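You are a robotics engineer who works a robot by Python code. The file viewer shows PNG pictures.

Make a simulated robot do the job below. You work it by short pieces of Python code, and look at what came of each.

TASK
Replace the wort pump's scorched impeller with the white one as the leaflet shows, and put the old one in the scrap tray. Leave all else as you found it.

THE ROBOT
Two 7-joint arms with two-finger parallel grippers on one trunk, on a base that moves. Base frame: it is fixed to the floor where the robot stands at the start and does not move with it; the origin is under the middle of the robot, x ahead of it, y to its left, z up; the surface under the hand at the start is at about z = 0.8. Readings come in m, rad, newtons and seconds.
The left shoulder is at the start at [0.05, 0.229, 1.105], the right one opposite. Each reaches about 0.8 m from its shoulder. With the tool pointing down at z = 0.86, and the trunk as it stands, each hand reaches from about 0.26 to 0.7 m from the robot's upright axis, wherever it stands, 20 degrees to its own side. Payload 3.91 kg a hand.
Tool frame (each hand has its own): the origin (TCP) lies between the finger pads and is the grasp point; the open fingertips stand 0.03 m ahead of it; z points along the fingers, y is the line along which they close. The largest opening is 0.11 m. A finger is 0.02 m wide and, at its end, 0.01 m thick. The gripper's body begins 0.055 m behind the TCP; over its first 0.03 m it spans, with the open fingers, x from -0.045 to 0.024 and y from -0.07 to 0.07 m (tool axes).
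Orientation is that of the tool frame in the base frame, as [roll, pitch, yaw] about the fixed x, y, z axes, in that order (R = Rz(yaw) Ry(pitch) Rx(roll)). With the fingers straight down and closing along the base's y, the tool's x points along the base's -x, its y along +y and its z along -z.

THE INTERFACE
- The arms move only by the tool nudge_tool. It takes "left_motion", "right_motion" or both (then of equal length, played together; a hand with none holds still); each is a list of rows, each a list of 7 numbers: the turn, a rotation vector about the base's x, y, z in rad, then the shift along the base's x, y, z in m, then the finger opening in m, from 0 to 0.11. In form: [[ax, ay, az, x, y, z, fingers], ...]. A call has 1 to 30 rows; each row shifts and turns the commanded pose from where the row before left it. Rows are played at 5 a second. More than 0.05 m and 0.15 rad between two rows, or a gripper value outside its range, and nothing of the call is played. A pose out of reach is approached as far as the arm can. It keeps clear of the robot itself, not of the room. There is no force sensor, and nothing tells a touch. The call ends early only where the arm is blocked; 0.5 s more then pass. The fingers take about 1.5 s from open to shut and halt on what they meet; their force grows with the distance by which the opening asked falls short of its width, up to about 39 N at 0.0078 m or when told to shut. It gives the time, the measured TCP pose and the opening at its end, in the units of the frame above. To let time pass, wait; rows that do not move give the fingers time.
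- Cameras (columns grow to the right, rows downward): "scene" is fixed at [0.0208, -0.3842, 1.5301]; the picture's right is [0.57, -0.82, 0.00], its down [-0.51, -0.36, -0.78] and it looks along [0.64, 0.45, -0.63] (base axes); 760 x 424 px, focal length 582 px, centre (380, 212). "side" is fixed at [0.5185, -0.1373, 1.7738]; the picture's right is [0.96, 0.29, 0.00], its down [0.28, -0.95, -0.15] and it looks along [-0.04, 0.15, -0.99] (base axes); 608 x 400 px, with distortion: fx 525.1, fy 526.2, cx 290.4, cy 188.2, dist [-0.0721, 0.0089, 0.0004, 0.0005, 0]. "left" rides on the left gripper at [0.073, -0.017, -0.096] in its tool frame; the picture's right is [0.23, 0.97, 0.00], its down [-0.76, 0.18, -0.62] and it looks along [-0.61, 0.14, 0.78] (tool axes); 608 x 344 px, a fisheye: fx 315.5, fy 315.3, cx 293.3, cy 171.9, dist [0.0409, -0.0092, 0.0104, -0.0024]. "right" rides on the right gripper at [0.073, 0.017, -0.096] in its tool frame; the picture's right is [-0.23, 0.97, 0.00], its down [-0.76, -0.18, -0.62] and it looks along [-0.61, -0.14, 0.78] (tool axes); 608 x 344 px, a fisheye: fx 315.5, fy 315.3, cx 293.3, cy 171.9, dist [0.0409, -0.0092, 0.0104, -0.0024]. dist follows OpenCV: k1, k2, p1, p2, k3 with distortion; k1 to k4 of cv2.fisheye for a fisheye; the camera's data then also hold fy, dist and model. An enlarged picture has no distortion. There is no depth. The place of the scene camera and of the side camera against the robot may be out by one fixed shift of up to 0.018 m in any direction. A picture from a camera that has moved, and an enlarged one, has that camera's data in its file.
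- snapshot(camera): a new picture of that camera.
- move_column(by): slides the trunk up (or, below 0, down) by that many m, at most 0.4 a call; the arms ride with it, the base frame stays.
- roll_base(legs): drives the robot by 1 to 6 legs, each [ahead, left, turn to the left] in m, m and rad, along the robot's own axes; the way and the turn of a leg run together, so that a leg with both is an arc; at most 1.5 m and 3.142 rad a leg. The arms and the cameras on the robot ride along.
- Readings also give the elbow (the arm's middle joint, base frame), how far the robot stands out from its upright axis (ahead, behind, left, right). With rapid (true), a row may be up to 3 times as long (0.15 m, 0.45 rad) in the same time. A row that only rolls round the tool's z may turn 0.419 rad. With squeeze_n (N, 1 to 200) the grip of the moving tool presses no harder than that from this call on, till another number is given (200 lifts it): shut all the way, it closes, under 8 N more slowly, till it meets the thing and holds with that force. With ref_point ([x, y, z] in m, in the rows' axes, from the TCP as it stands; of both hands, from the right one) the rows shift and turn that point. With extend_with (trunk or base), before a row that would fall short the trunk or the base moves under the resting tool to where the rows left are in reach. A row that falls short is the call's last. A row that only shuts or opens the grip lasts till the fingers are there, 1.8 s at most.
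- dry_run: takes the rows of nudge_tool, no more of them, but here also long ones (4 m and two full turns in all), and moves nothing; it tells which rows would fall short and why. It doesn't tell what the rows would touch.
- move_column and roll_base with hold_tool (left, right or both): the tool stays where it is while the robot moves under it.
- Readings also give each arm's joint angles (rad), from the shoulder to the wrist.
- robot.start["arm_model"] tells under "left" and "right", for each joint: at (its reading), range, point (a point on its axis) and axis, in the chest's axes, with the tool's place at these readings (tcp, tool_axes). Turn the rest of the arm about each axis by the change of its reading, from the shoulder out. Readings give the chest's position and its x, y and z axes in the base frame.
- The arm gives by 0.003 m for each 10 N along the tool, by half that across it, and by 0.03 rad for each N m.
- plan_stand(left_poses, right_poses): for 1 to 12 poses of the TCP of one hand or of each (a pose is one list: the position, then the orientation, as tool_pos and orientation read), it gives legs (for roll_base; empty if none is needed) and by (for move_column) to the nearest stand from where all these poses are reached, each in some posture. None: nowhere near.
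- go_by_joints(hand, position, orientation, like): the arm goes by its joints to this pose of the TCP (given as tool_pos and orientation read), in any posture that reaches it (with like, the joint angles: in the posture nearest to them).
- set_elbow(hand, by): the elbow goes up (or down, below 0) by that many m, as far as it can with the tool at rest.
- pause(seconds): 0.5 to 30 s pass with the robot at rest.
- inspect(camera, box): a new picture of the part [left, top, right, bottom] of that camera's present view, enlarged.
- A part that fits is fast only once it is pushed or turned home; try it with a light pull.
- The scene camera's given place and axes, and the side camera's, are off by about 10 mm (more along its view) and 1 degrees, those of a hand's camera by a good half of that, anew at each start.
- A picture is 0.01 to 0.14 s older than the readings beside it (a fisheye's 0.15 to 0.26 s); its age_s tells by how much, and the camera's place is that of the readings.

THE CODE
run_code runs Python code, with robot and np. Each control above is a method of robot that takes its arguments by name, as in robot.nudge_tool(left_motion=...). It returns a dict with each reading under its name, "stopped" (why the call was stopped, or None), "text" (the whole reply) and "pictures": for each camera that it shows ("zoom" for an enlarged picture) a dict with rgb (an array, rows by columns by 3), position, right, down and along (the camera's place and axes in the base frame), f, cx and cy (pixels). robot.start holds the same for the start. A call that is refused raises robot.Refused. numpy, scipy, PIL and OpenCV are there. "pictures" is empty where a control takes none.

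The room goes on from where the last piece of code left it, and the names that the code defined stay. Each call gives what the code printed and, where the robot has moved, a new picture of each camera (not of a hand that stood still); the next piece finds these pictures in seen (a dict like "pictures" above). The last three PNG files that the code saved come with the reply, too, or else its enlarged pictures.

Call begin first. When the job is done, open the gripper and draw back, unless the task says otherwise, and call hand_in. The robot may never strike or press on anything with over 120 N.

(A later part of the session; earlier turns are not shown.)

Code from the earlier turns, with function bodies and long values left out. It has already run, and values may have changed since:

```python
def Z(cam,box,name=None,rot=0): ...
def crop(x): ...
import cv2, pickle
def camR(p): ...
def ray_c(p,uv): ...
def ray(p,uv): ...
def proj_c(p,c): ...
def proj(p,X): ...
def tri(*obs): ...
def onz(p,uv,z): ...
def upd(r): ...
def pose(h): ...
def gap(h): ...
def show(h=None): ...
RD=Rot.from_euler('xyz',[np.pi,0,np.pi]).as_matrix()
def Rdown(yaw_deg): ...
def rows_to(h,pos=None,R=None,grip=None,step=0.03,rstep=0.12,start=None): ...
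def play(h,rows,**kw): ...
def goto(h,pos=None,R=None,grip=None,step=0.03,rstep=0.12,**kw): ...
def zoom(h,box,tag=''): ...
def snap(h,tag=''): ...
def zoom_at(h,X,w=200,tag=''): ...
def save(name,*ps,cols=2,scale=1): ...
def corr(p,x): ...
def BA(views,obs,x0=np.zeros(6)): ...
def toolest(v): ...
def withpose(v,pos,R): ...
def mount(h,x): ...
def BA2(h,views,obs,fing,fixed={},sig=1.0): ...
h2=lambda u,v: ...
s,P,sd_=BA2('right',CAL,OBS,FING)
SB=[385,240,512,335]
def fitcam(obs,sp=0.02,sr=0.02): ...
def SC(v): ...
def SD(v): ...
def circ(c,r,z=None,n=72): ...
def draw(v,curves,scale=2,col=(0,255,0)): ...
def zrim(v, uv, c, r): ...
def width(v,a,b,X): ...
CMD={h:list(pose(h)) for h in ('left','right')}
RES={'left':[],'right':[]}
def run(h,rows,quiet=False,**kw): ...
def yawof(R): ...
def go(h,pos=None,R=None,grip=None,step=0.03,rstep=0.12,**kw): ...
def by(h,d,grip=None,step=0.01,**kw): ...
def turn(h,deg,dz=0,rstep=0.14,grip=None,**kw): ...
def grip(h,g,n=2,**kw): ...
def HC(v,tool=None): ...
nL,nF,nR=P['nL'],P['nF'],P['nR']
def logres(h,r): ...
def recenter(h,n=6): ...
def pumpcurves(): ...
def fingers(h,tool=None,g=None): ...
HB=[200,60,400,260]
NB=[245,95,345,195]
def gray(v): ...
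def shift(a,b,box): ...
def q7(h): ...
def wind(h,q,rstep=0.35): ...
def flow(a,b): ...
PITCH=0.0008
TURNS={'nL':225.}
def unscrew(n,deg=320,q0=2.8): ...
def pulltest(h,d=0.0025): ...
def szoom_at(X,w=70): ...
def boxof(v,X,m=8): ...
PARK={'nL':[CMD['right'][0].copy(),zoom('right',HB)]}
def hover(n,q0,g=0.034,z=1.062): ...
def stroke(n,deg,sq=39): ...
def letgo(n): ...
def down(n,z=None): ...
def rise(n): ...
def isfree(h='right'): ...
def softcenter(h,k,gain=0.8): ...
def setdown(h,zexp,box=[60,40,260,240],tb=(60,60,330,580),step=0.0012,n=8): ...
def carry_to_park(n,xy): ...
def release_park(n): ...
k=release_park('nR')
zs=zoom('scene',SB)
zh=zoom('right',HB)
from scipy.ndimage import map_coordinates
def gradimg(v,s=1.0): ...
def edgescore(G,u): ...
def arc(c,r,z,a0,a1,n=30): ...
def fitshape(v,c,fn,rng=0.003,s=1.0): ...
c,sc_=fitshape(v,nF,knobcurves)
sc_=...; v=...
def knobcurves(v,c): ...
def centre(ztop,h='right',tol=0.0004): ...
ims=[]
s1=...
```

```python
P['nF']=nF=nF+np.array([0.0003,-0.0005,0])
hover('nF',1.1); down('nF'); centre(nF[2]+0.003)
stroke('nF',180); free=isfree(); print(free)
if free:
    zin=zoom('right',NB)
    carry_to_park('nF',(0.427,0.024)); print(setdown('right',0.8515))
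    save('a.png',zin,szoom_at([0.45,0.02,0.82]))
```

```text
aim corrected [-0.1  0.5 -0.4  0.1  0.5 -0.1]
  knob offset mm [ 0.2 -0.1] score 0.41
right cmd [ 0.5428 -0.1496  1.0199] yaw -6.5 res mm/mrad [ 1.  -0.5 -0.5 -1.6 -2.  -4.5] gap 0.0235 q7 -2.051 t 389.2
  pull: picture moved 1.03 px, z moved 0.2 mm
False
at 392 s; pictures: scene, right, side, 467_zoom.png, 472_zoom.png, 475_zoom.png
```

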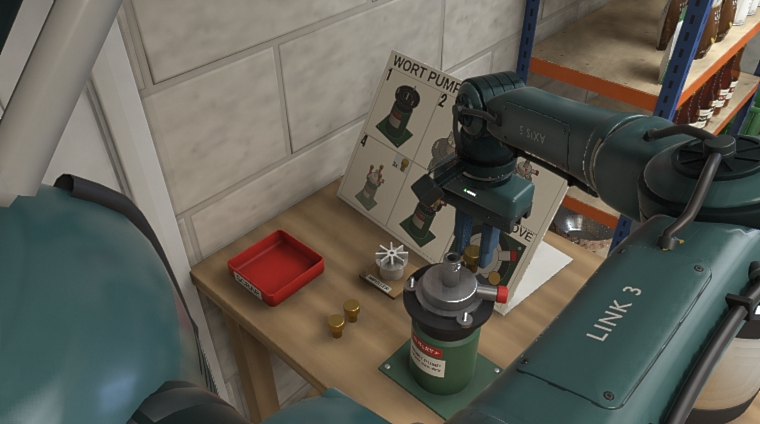

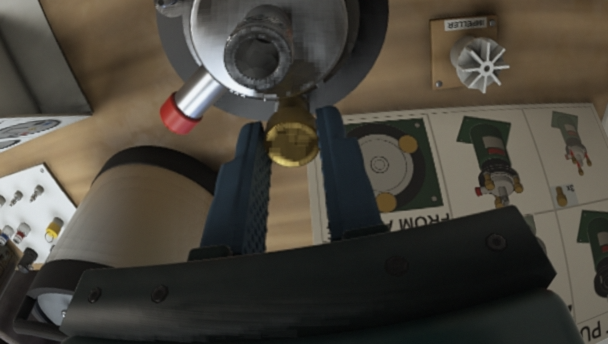

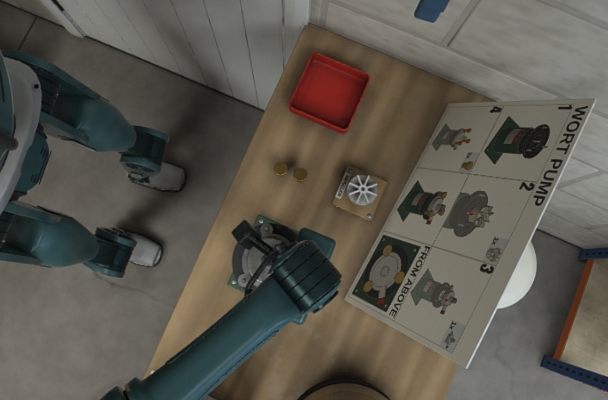

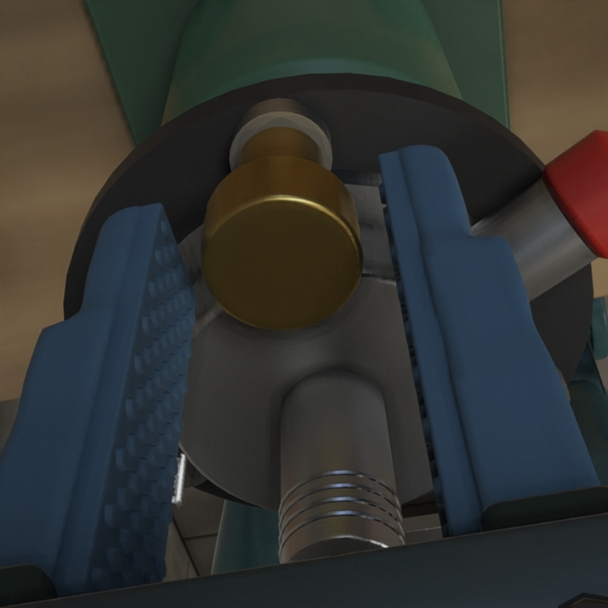

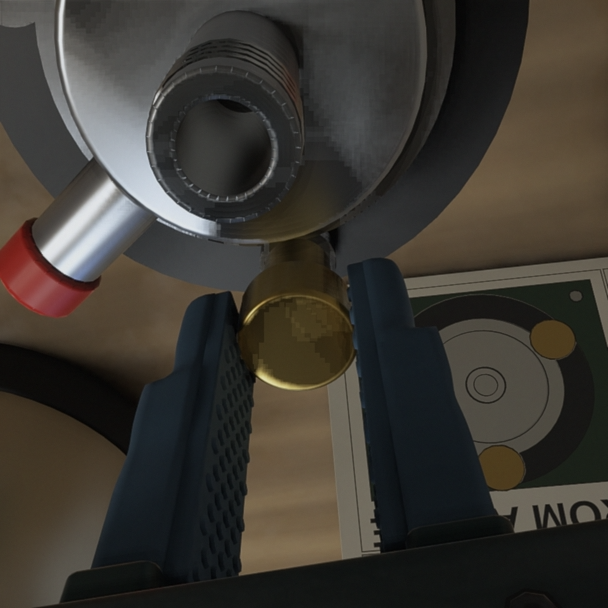

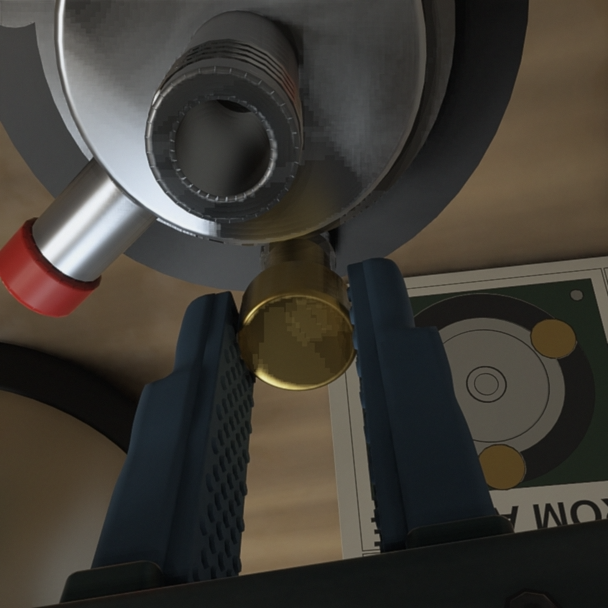

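```python
stroke('nF',42); free=isfree(); print(free)
if not free:
    letgo('nF'); rise('nF'); hover('nF',1.1); down('nF'); centre(nF[2]+0.0033)
    for k in range(2):
        stroke('nF',90); free=isfree(); print(TURNS,free)
        if free: break
save('a.png',zoom('right',NB),zoom('scene',SB))
```

```text
right cmd [ 0.5428 -0.1496  1.02  ] yaw 35.5 res mm/mrad [ 0.9 -0.2 -0.6 -3.6 -3.  -5.6] gap 0.0235 q7 -2.782 t 394.1
  pull: picture moved 2.63 px, z moved 1.0 mm
True
at 396 s; pictures: scene, right, side, a.png
```

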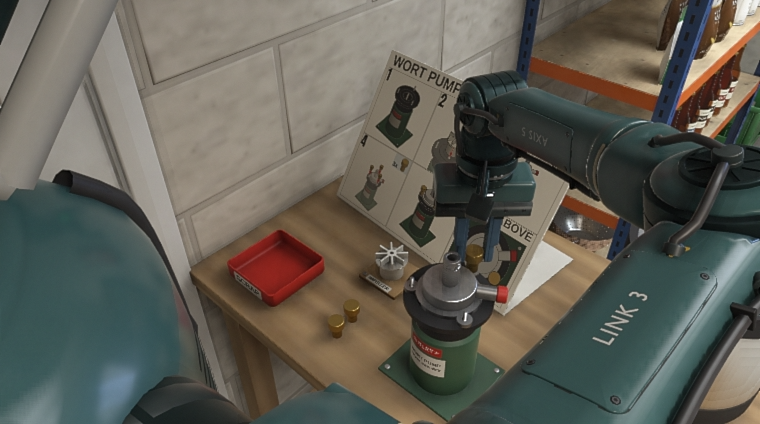

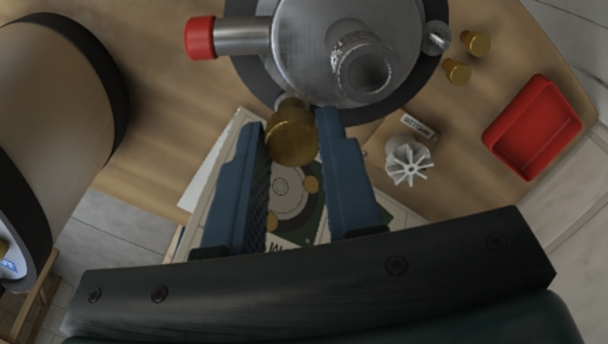

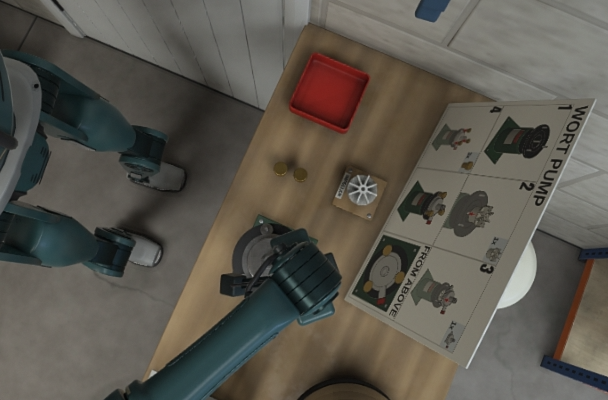

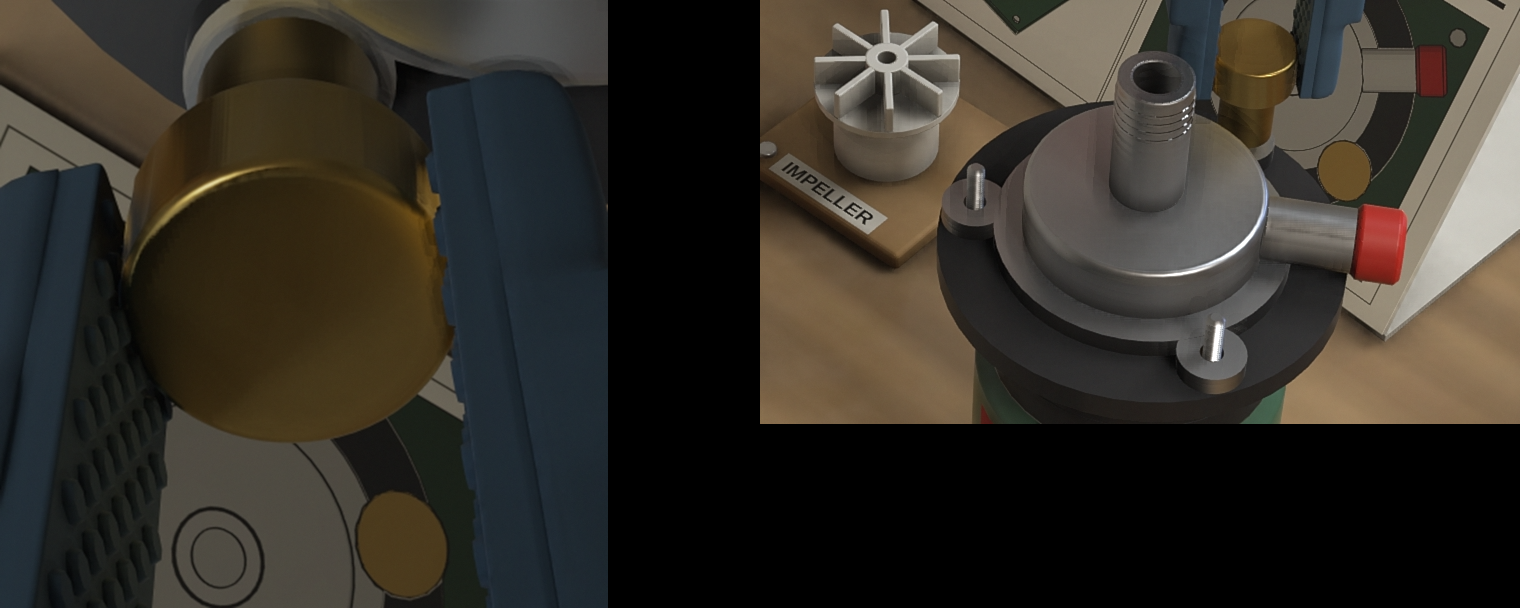

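```python
for i in range(2):
    f=pulltest('right',0.002); print(CMD['right'][0],pose('right')[0])
    if f<1.5: break
_,s1=rise('nF'); save('a.png',zoom('right',NB),s1)
```

```text
pull: picture moved 1.67 px, z moved 1.1 mm
[ 0.5428 -0.1496  1.0245] [ 0.5426 -0.1494  1.0215]
  pull: picture moved 5.42 px, z moved 1.9 mm
[ 0.5428 -0.1496  1.0265] [ 0.5419 -0.1494  1.0235]
   nF turned 1572 rise mm 6.83 side px 2.3 match 0.62
at 400 s; pictures: scene, right, side, a.png
```

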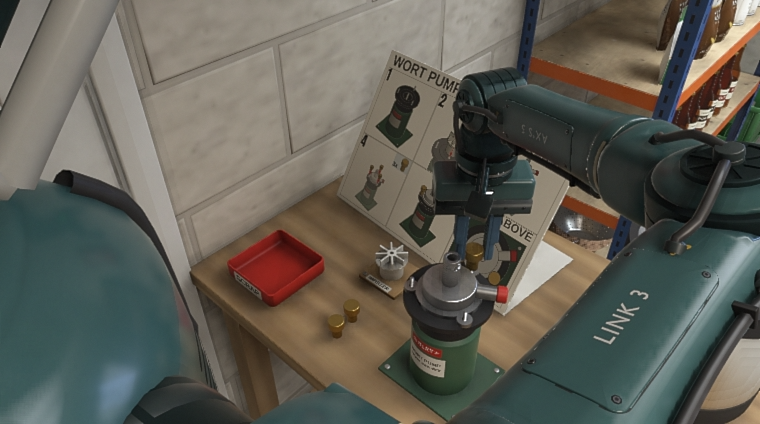

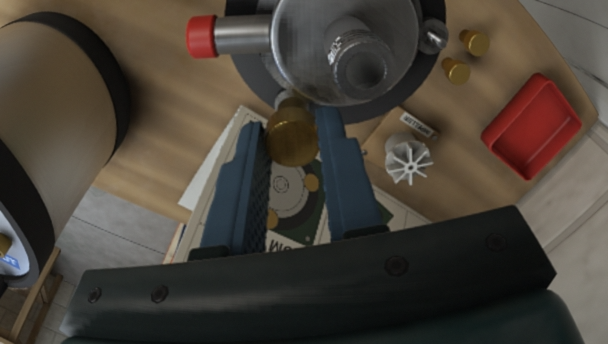

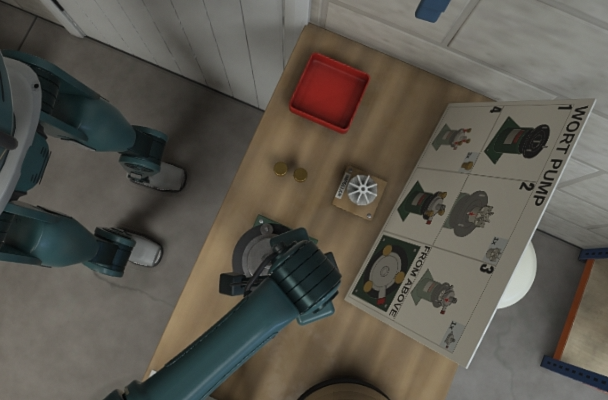

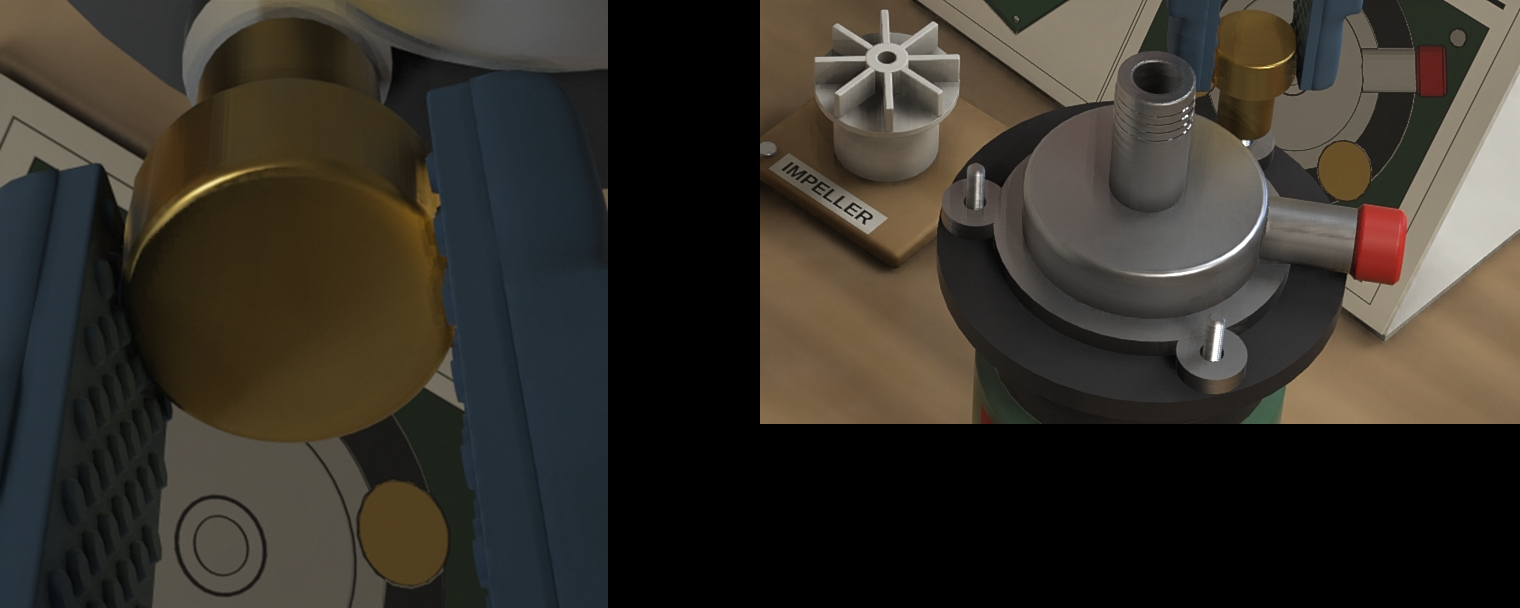

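```python
carry_to_park('nF',(0.427,0.024)); ok=setdown('right',0.8510); print(ok)
save('a.png',zoom('right',HB),szoom_at([0.45,0.02,0.82]))
```

```text
aim corrected [-0.2  0.7 -1.3 -1.3  0.3 -2. ]
right cmd [0.427 0.024 0.87 ] yaw -0.0 res mm/mrad [ 0.4 -0.5  0.   3.6 -3.   0.6] gap 0.0235 q7 -1.785 t 409.1
  z cmd 0.8528 read 0.8528 [-5.33, 7.62, 0.92]
  z cmd 0.8516 read 0.8526 [-0.95, -0.12, 0.95]
True
at 413 s; pictures: scene, right, side, a.png
```

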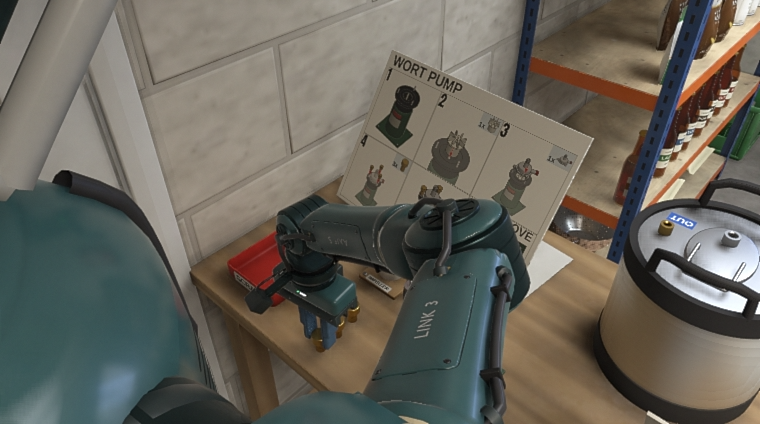

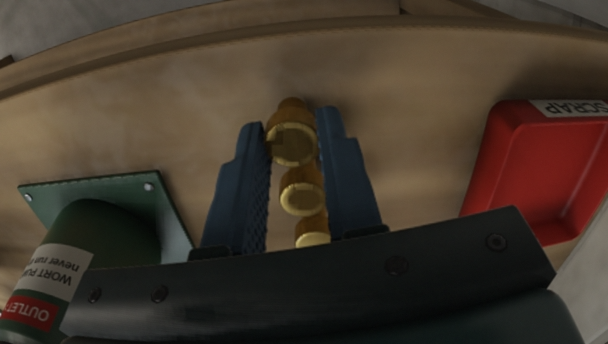

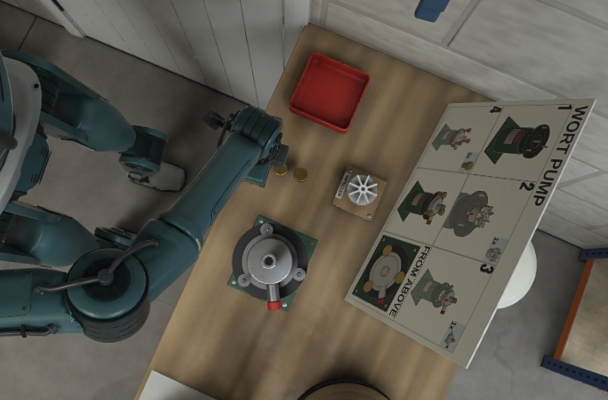

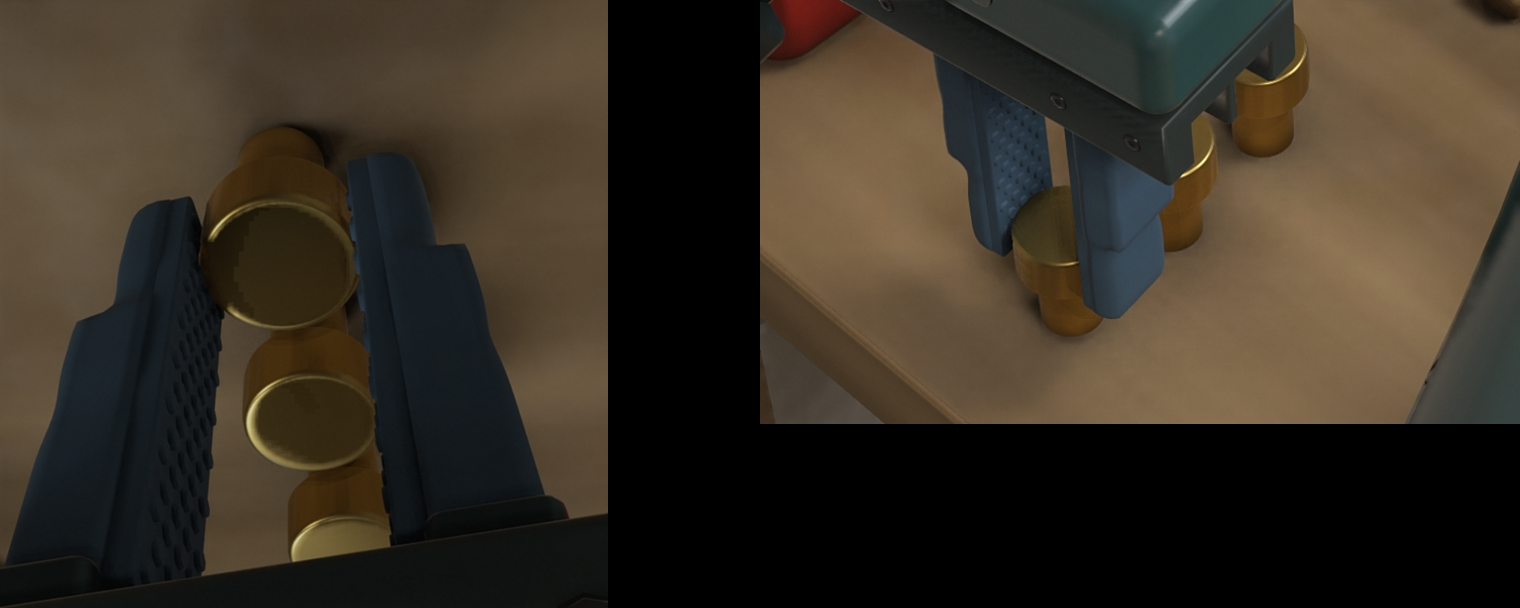

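```python
a=zoom('right',[60,40,260,240]); by('right',[0,0,-0.001]); upd(robot.pause(seconds=0.5)); b=zoom('right',[60,40,260,240]); s=shift(a,b,(60,60,330,580)); print(s,pose('right')[0])
if s[1]<1.0:
    by('right',[0,0,0.001],quiet=True)
    k=release_park('nF'); C=P['in'].copy()
    go('right',[C[0],C[1],1.10],grip=0.045); go('right',[C[0],C[1],1.085]); softcenter('right',k); go('right',[C[0],C[1],1.075],Rdown(0))
    upd(robot.pause(seconds=0.5)); zh=zoom('right',[180,0,400,220]); sc1=zoom('scene',SB)
    save('a.png',draw(HC(zh,CMD['right']),[circ(C,.0105),circ(C,.034,.9835)]+[circ(P[n],.0025,.965) for n in('nL','nR','nF')],2)); save('b.png',sc1,scale=2)
```

```text
right cmd [0.427  0.024  0.8506] yaw -0.0 res mm/mrad [ 0.8 -0.5 -0.9  1.6 -1.   0.6] gap 0.0235 q7 -1.81 t 413.0
(np.float64(-3.13), np.float64(3.68), 0.91) [0.4278 0.0235 0.8498]
at 414 s; pictures: scene, side, 521_zoom.png, 524_zoom.png
```

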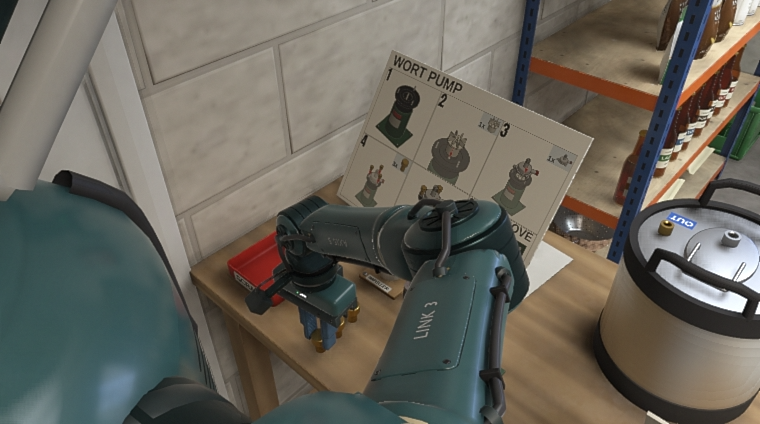

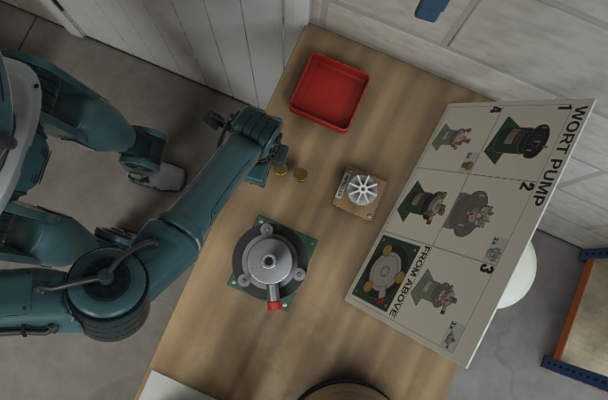

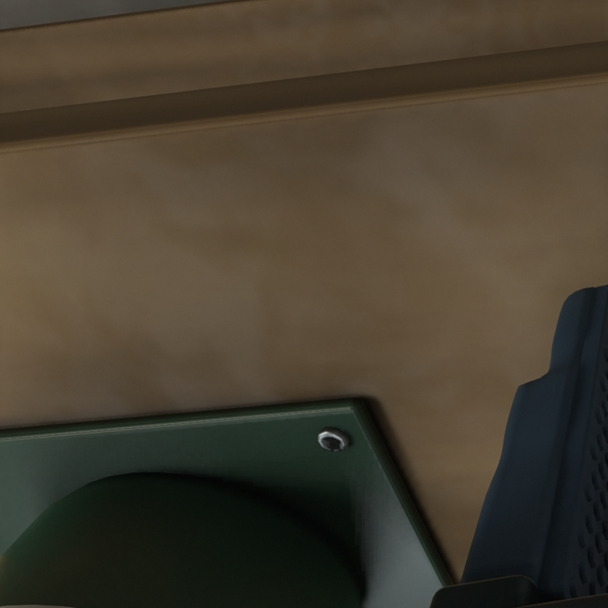

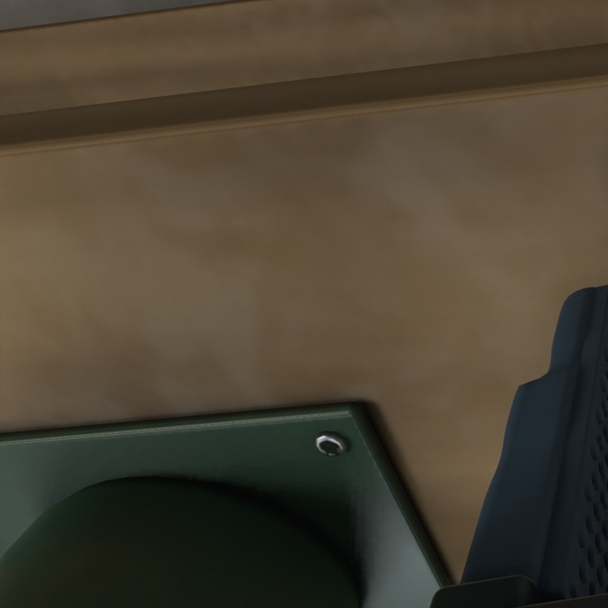

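```python
def touchdown(h,box=[60,40,260,240],tb=(60,60,330,580),step=0.001,n=8):
    a=zoom(h,box); still=0
    for i in range(n):
        by(h,[0,0,-step],quiet=True); upd(robot.pause(seconds=0.5)); b=zoom(h,box); s=shift(a,b,tb); a=b
        print('  z cmd %.4f read %.4f'%(CMD[h][0][2],pose(h)[0][2]),[float(x) for x in s])
        still=still+1 if s[1]<1.0 else 0
        if still==2: return True
    return False
if touchdown('right'):
    by('right',[0,0,0.0008],quiet=True)
    k=release_park('nF'); C=P['in'].copy()
    go('right',[C[0],C[1],1.10],grip=0.045); go('right',[C[0],C[1],1.085]); softcenter('right',k); go('right',[C[0],C[1],1.075],Rdown(0))
    upd(robot.pause(seconds=0.5)); zh=zoom('right',[180,0,400,220]); sc1=zoom('scene',SB)
    save('a.png',draw(HC(zh,CMD['right']),[circ(C,.0105),circ(C,.034,.9835)]+[circ(P[n],.0025,.965) for n in('nL','nR','nF')],2)); save('b.png',sc1,scale=2)
```

```text
z cmd 0.8496 read 0.8507 [1.2, 4.42, 0.9]
  z cmd 0.8486 read 0.8506 [0.48, 0.23, 0.95]
  z cmd 0.8476 read 0.8506 [0.36, 0.35, 0.94]
right cmd [ 0.4955 -0.1433  1.1   ] yaw -0.0 res mm/mrad [-0.2 -2.6 -2.4 -3.6 -0.   0.6] gap 0.0446 q7 -2.007 t 425.3
right cmd [ 0.4955 -0.1433  1.085 ] yaw -0.0 res mm/mrad [-0.9 -1.3 -1.9 -1.6 -0.   0.6] gap 0.0446 q7 -1.998 t 425.8
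  aim corrected [-0.  -1.3 -0.8 -1.  -0.   0.3]
right cmd [ 0.4955 -0.1433  1.075 ] yaw 0.0 res mm/mrad [-0.2  0.4 -0.7 -1.6  2.   0.6] gap 0.0446 q7 -1.995 t 426.4
at 427 s; pictures: scene, right, side, a.png, b.png
```

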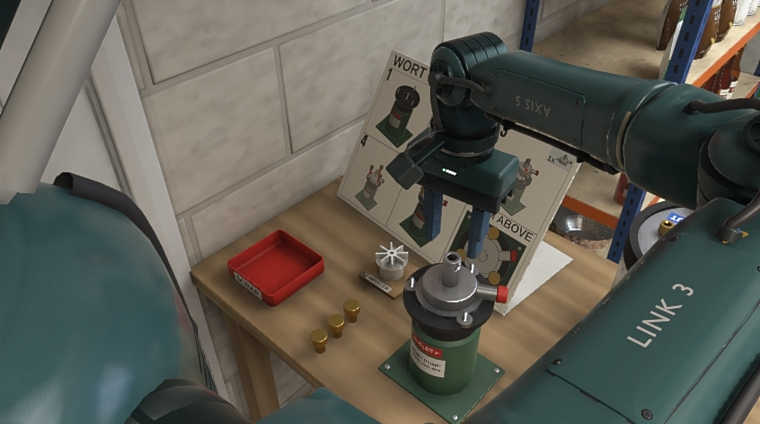

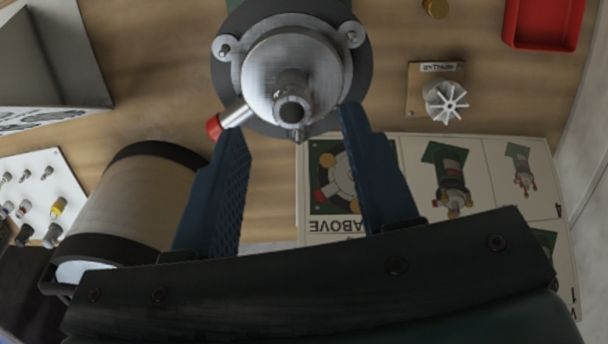

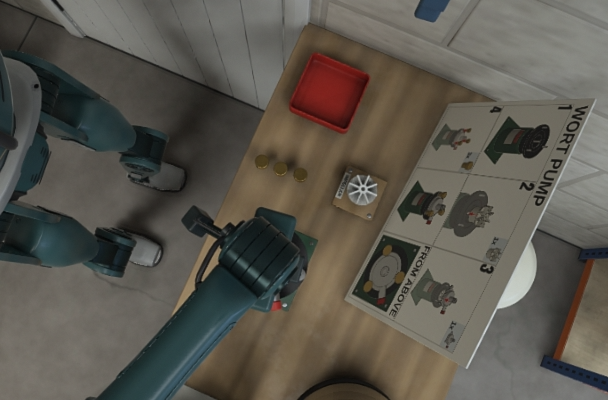

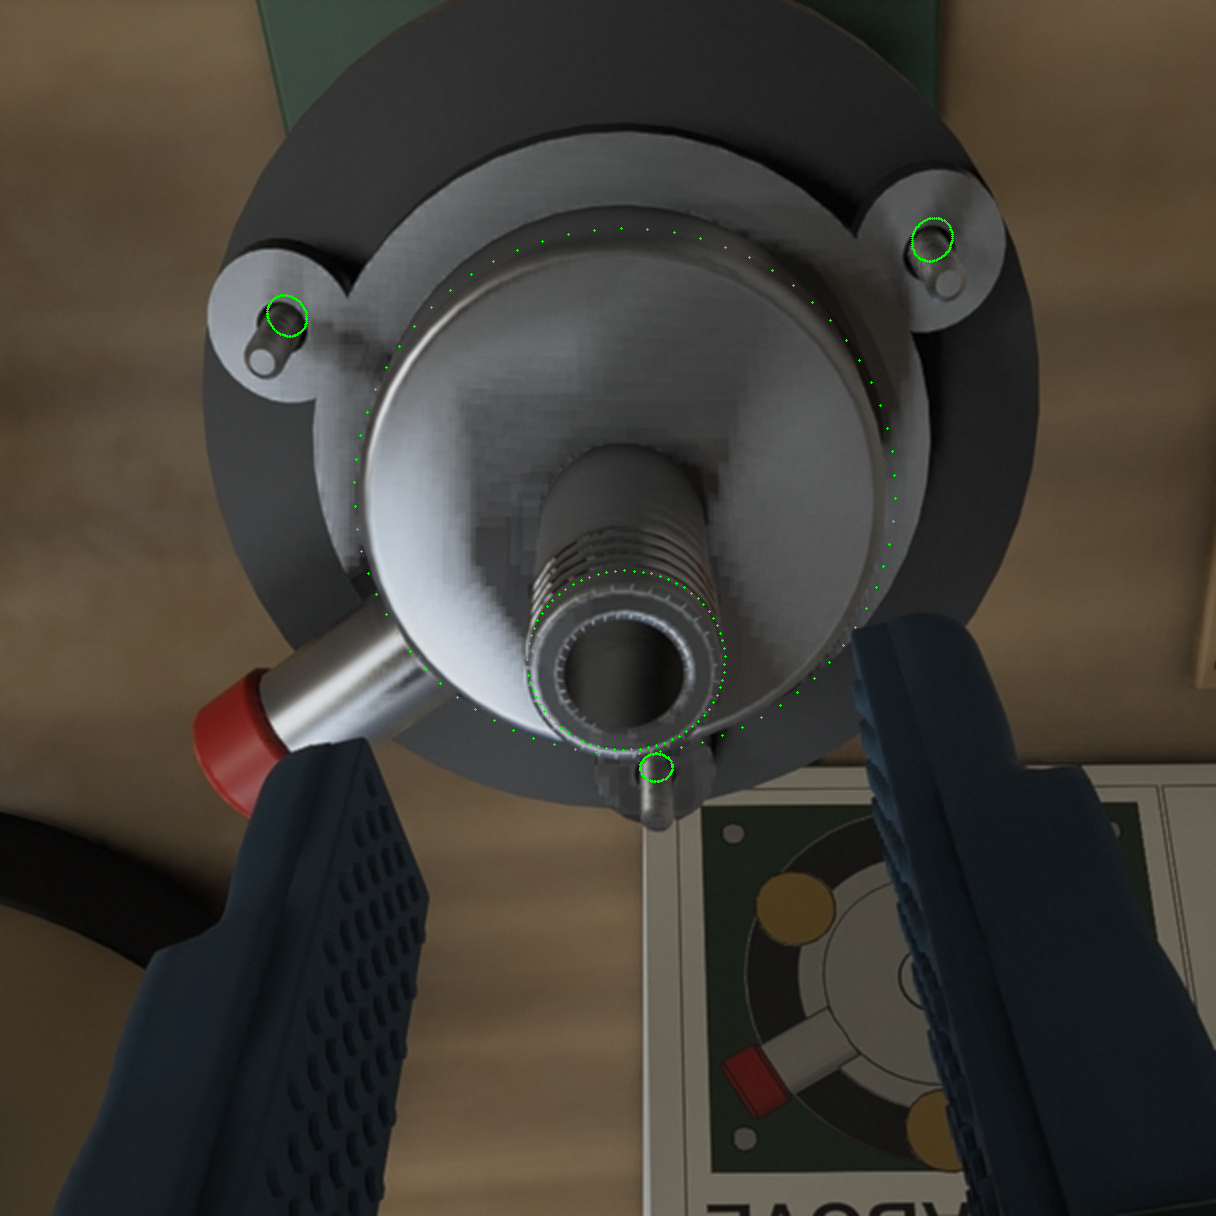

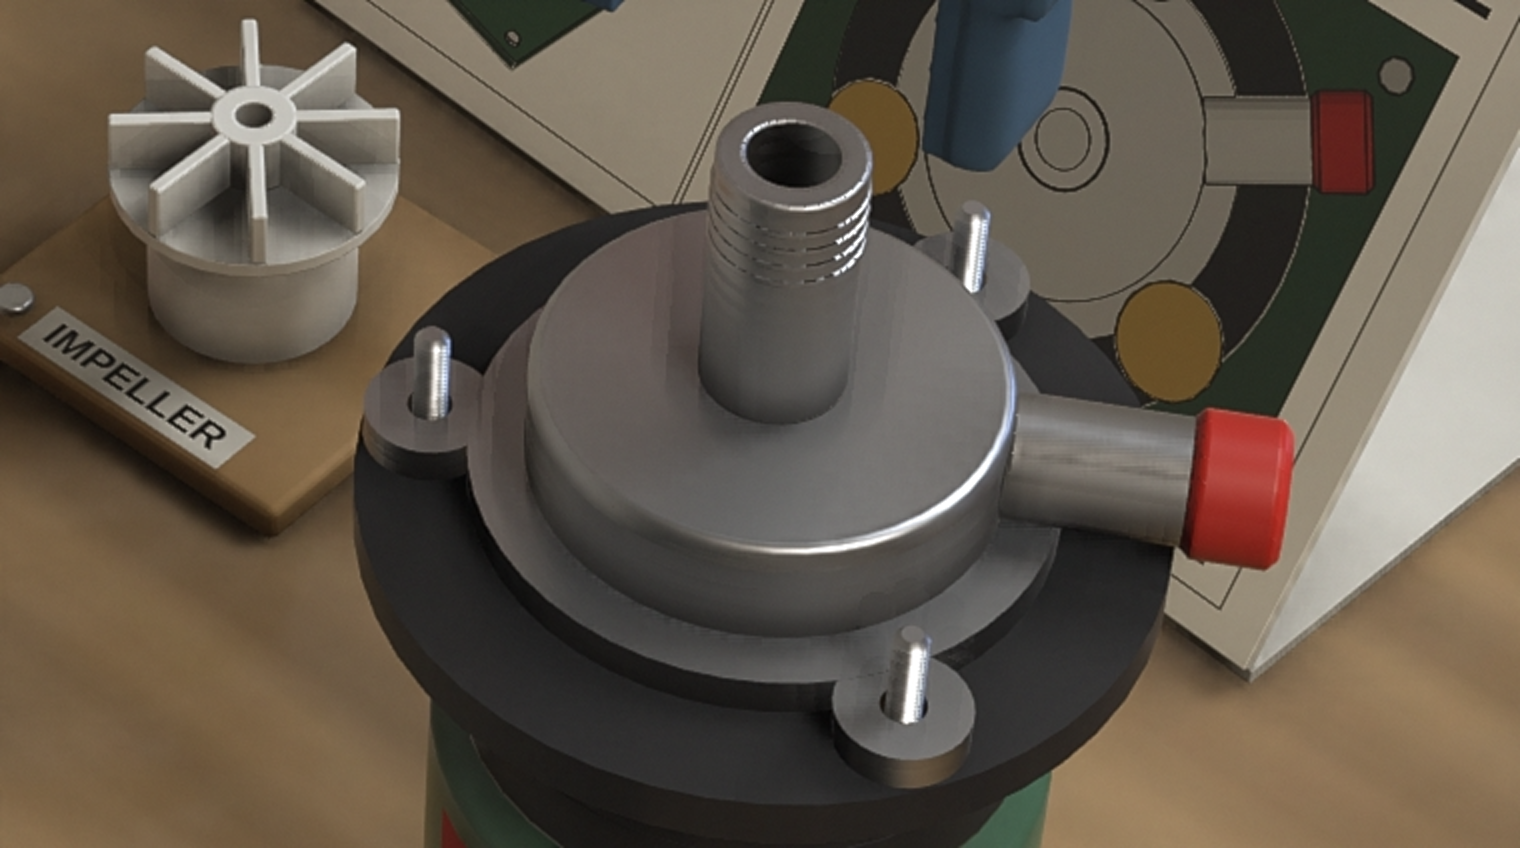

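```python
go('right',[C[0],C[1],1.045],step=0.01); go('right',[C[0],C[1],1.022],step=0.006); upd(robot.pause(seconds=0.5))
CB=[170,20,420,270]
zh=zoom('right',CB); zs=zoom('scene',SB)
save('a.png',draw(HC(zh,CMD['right']),[circ(C,.0105),circ(C,.0065),circ(C,.0105,.9835)]+[circ(P[n],.0015,.979) for n in('nL','nR','nF')],2)); save('b.png',draw(SC(zs),fingers('right')+[circ(P[n],.0015,.979) for n in('nL','nR','nF')],2))
```

```text
right cmd [ 0.4955 -0.1433  1.045 ] yaw 0.0 res mm/mrad [ 0.8 -0.4  0.3 -1.6  2.   0.6] gap 0.0446 q7 -1.993 t 428.0
right cmd [ 0.4955 -0.1433  1.022 ] yaw 0.0 res mm/mrad [-0.5  1.6  2.5 -1.6 -0.   0.6] gap 0.0446 q7 -1.981 t 429.2
at 430 s; pictures: scene, right, side, a.png, b.png
```

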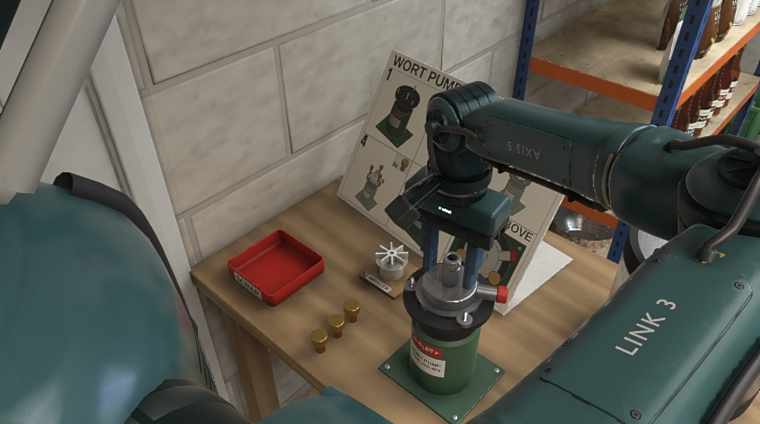

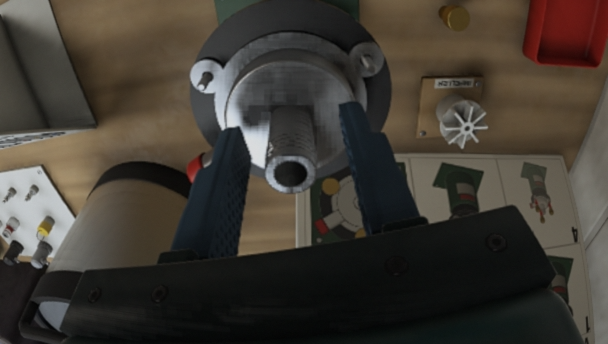

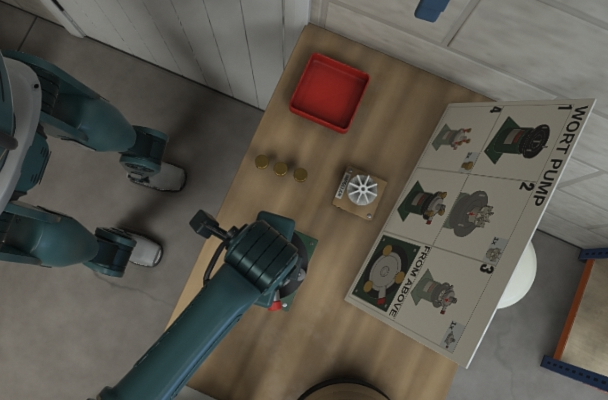

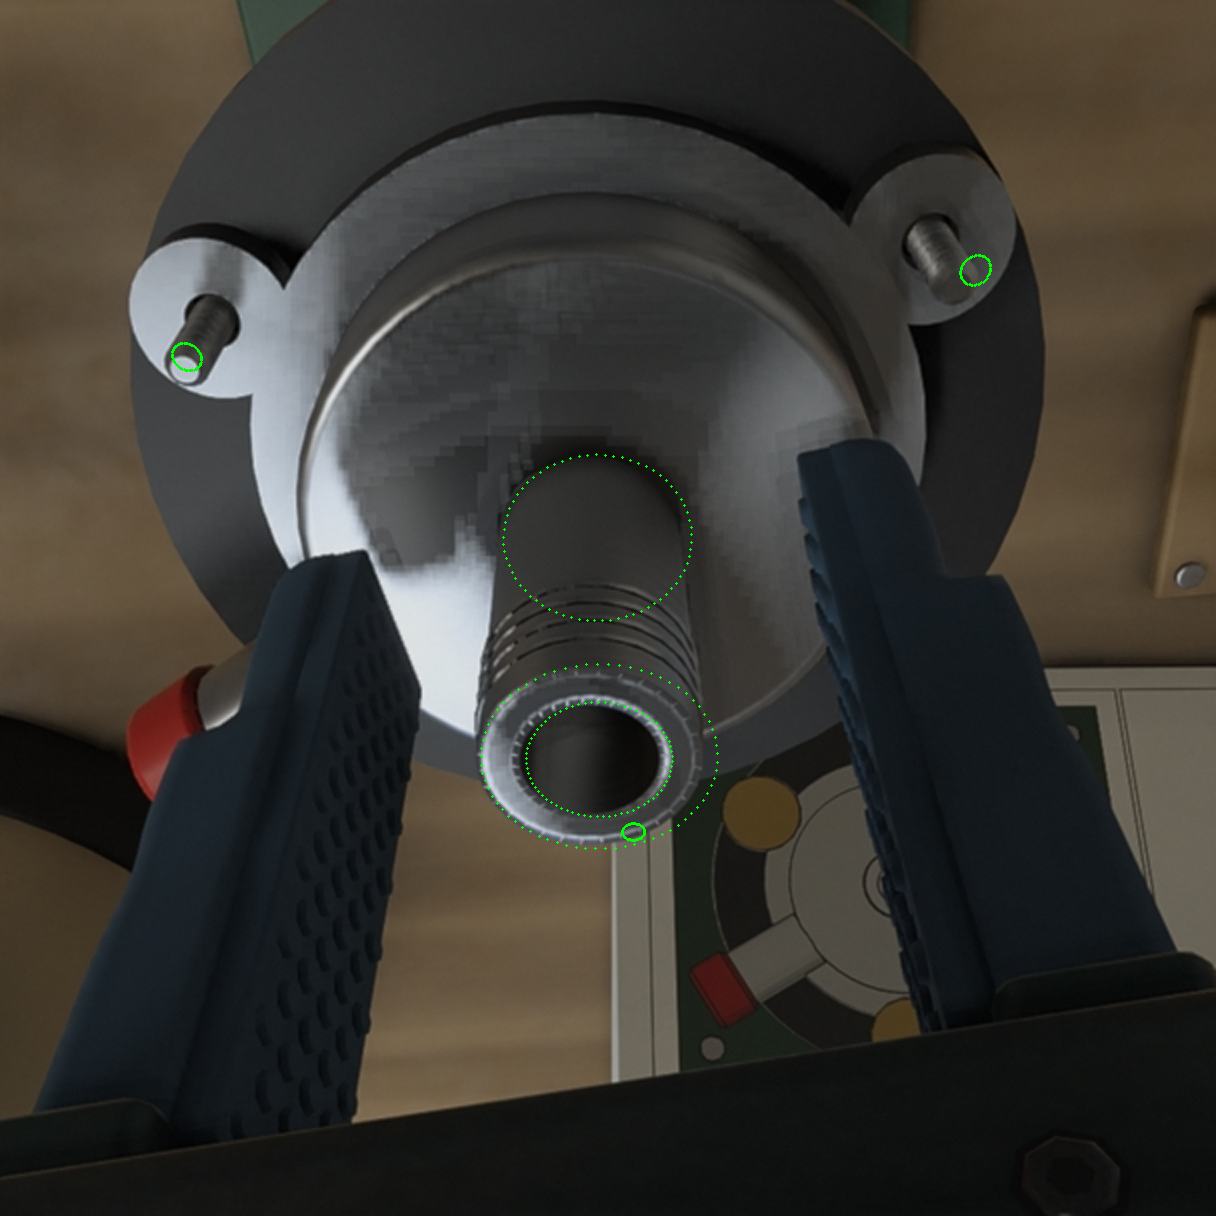

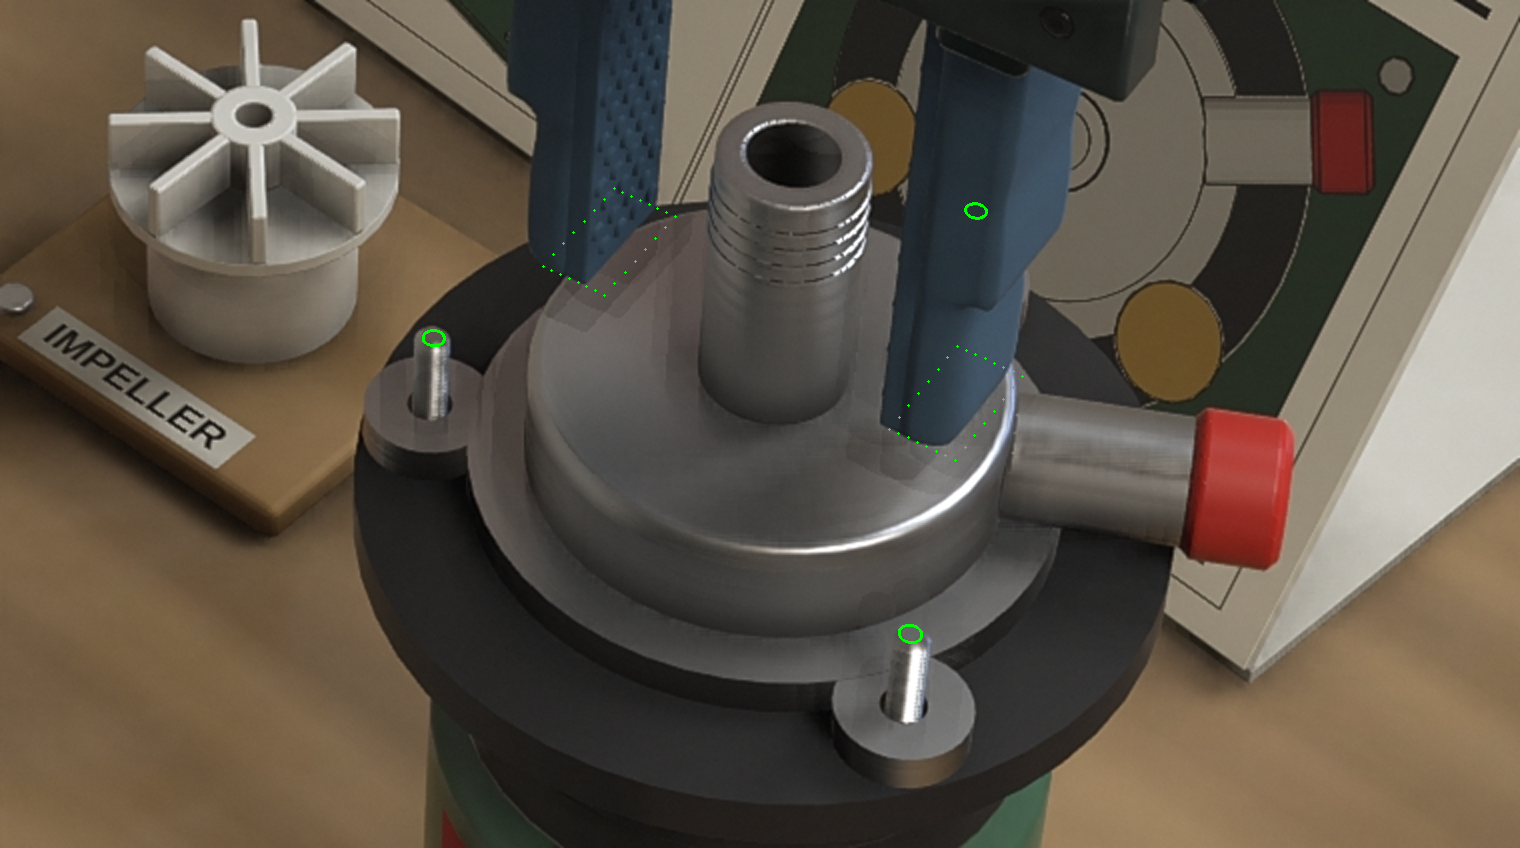

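```python
by('right',[0.0004,-0.0009,-0.001])
grip('right',0.0,squeeze_n=39); upd(robot.pause(seconds=0.5))
SB2=[385,215,512,335]
REF=[]
def keep():
    upd(robot.pause(seconds=0.5))
    REF.append(dict(cmd=[CMD['right'][0].copy(),CMD['right'][1].copy()],read=pose('right'),h=zoom('right',CB),s=zoom('scene',SB2)))
keep()
for dz in (0.004,0.006,0.006):
    by('right',[0,0,dz],step=0.002); keep()
save('a.png',*[r['h'] for r in REF]); save('b.png',*[r['s'] for r in REF])
```

```text
right cmd [ 0.4959 -0.1442  1.021 ] yaw 0.0 res mm/mrad [ 0.4 -0.9  1.9 -1.6 -0.   0.6] gap 0.0446 q7 -1.986 t 430.2
right cmd [ 0.4959 -0.1442  1.021 ] yaw 0.0 res mm/mrad [ 0.4  0.8  1.8 -1.6  2.   0.6] gap 0.0207 q7 -1.986 t 431.2
right cmd [ 0.4959 -0.1442  1.025 ] yaw 0.0 res mm/mrad [ 0.1  0.9  0.7 -3.6  2.   0.6] gap 0.0207 q7 -1.99 t 433.1
right cmd [ 0.4959 -0.1442  1.031 ] yaw 0.0 res mm/mrad [ 0.2 -0.5  0.6 -3.6  2.   0.6] gap 0.0207 q7 -1.99 t 434.7
right cmd [ 0.4959 -0.1442  1.037 ] yaw 0.0 res mm/mrad [-1.8 -0.3 -0.3 -3.6  2.   0.6] gap 0.0207 q7 -1.988 t 436.2
at 437 s; pictures: scene, right, side, a.png, b.png
```

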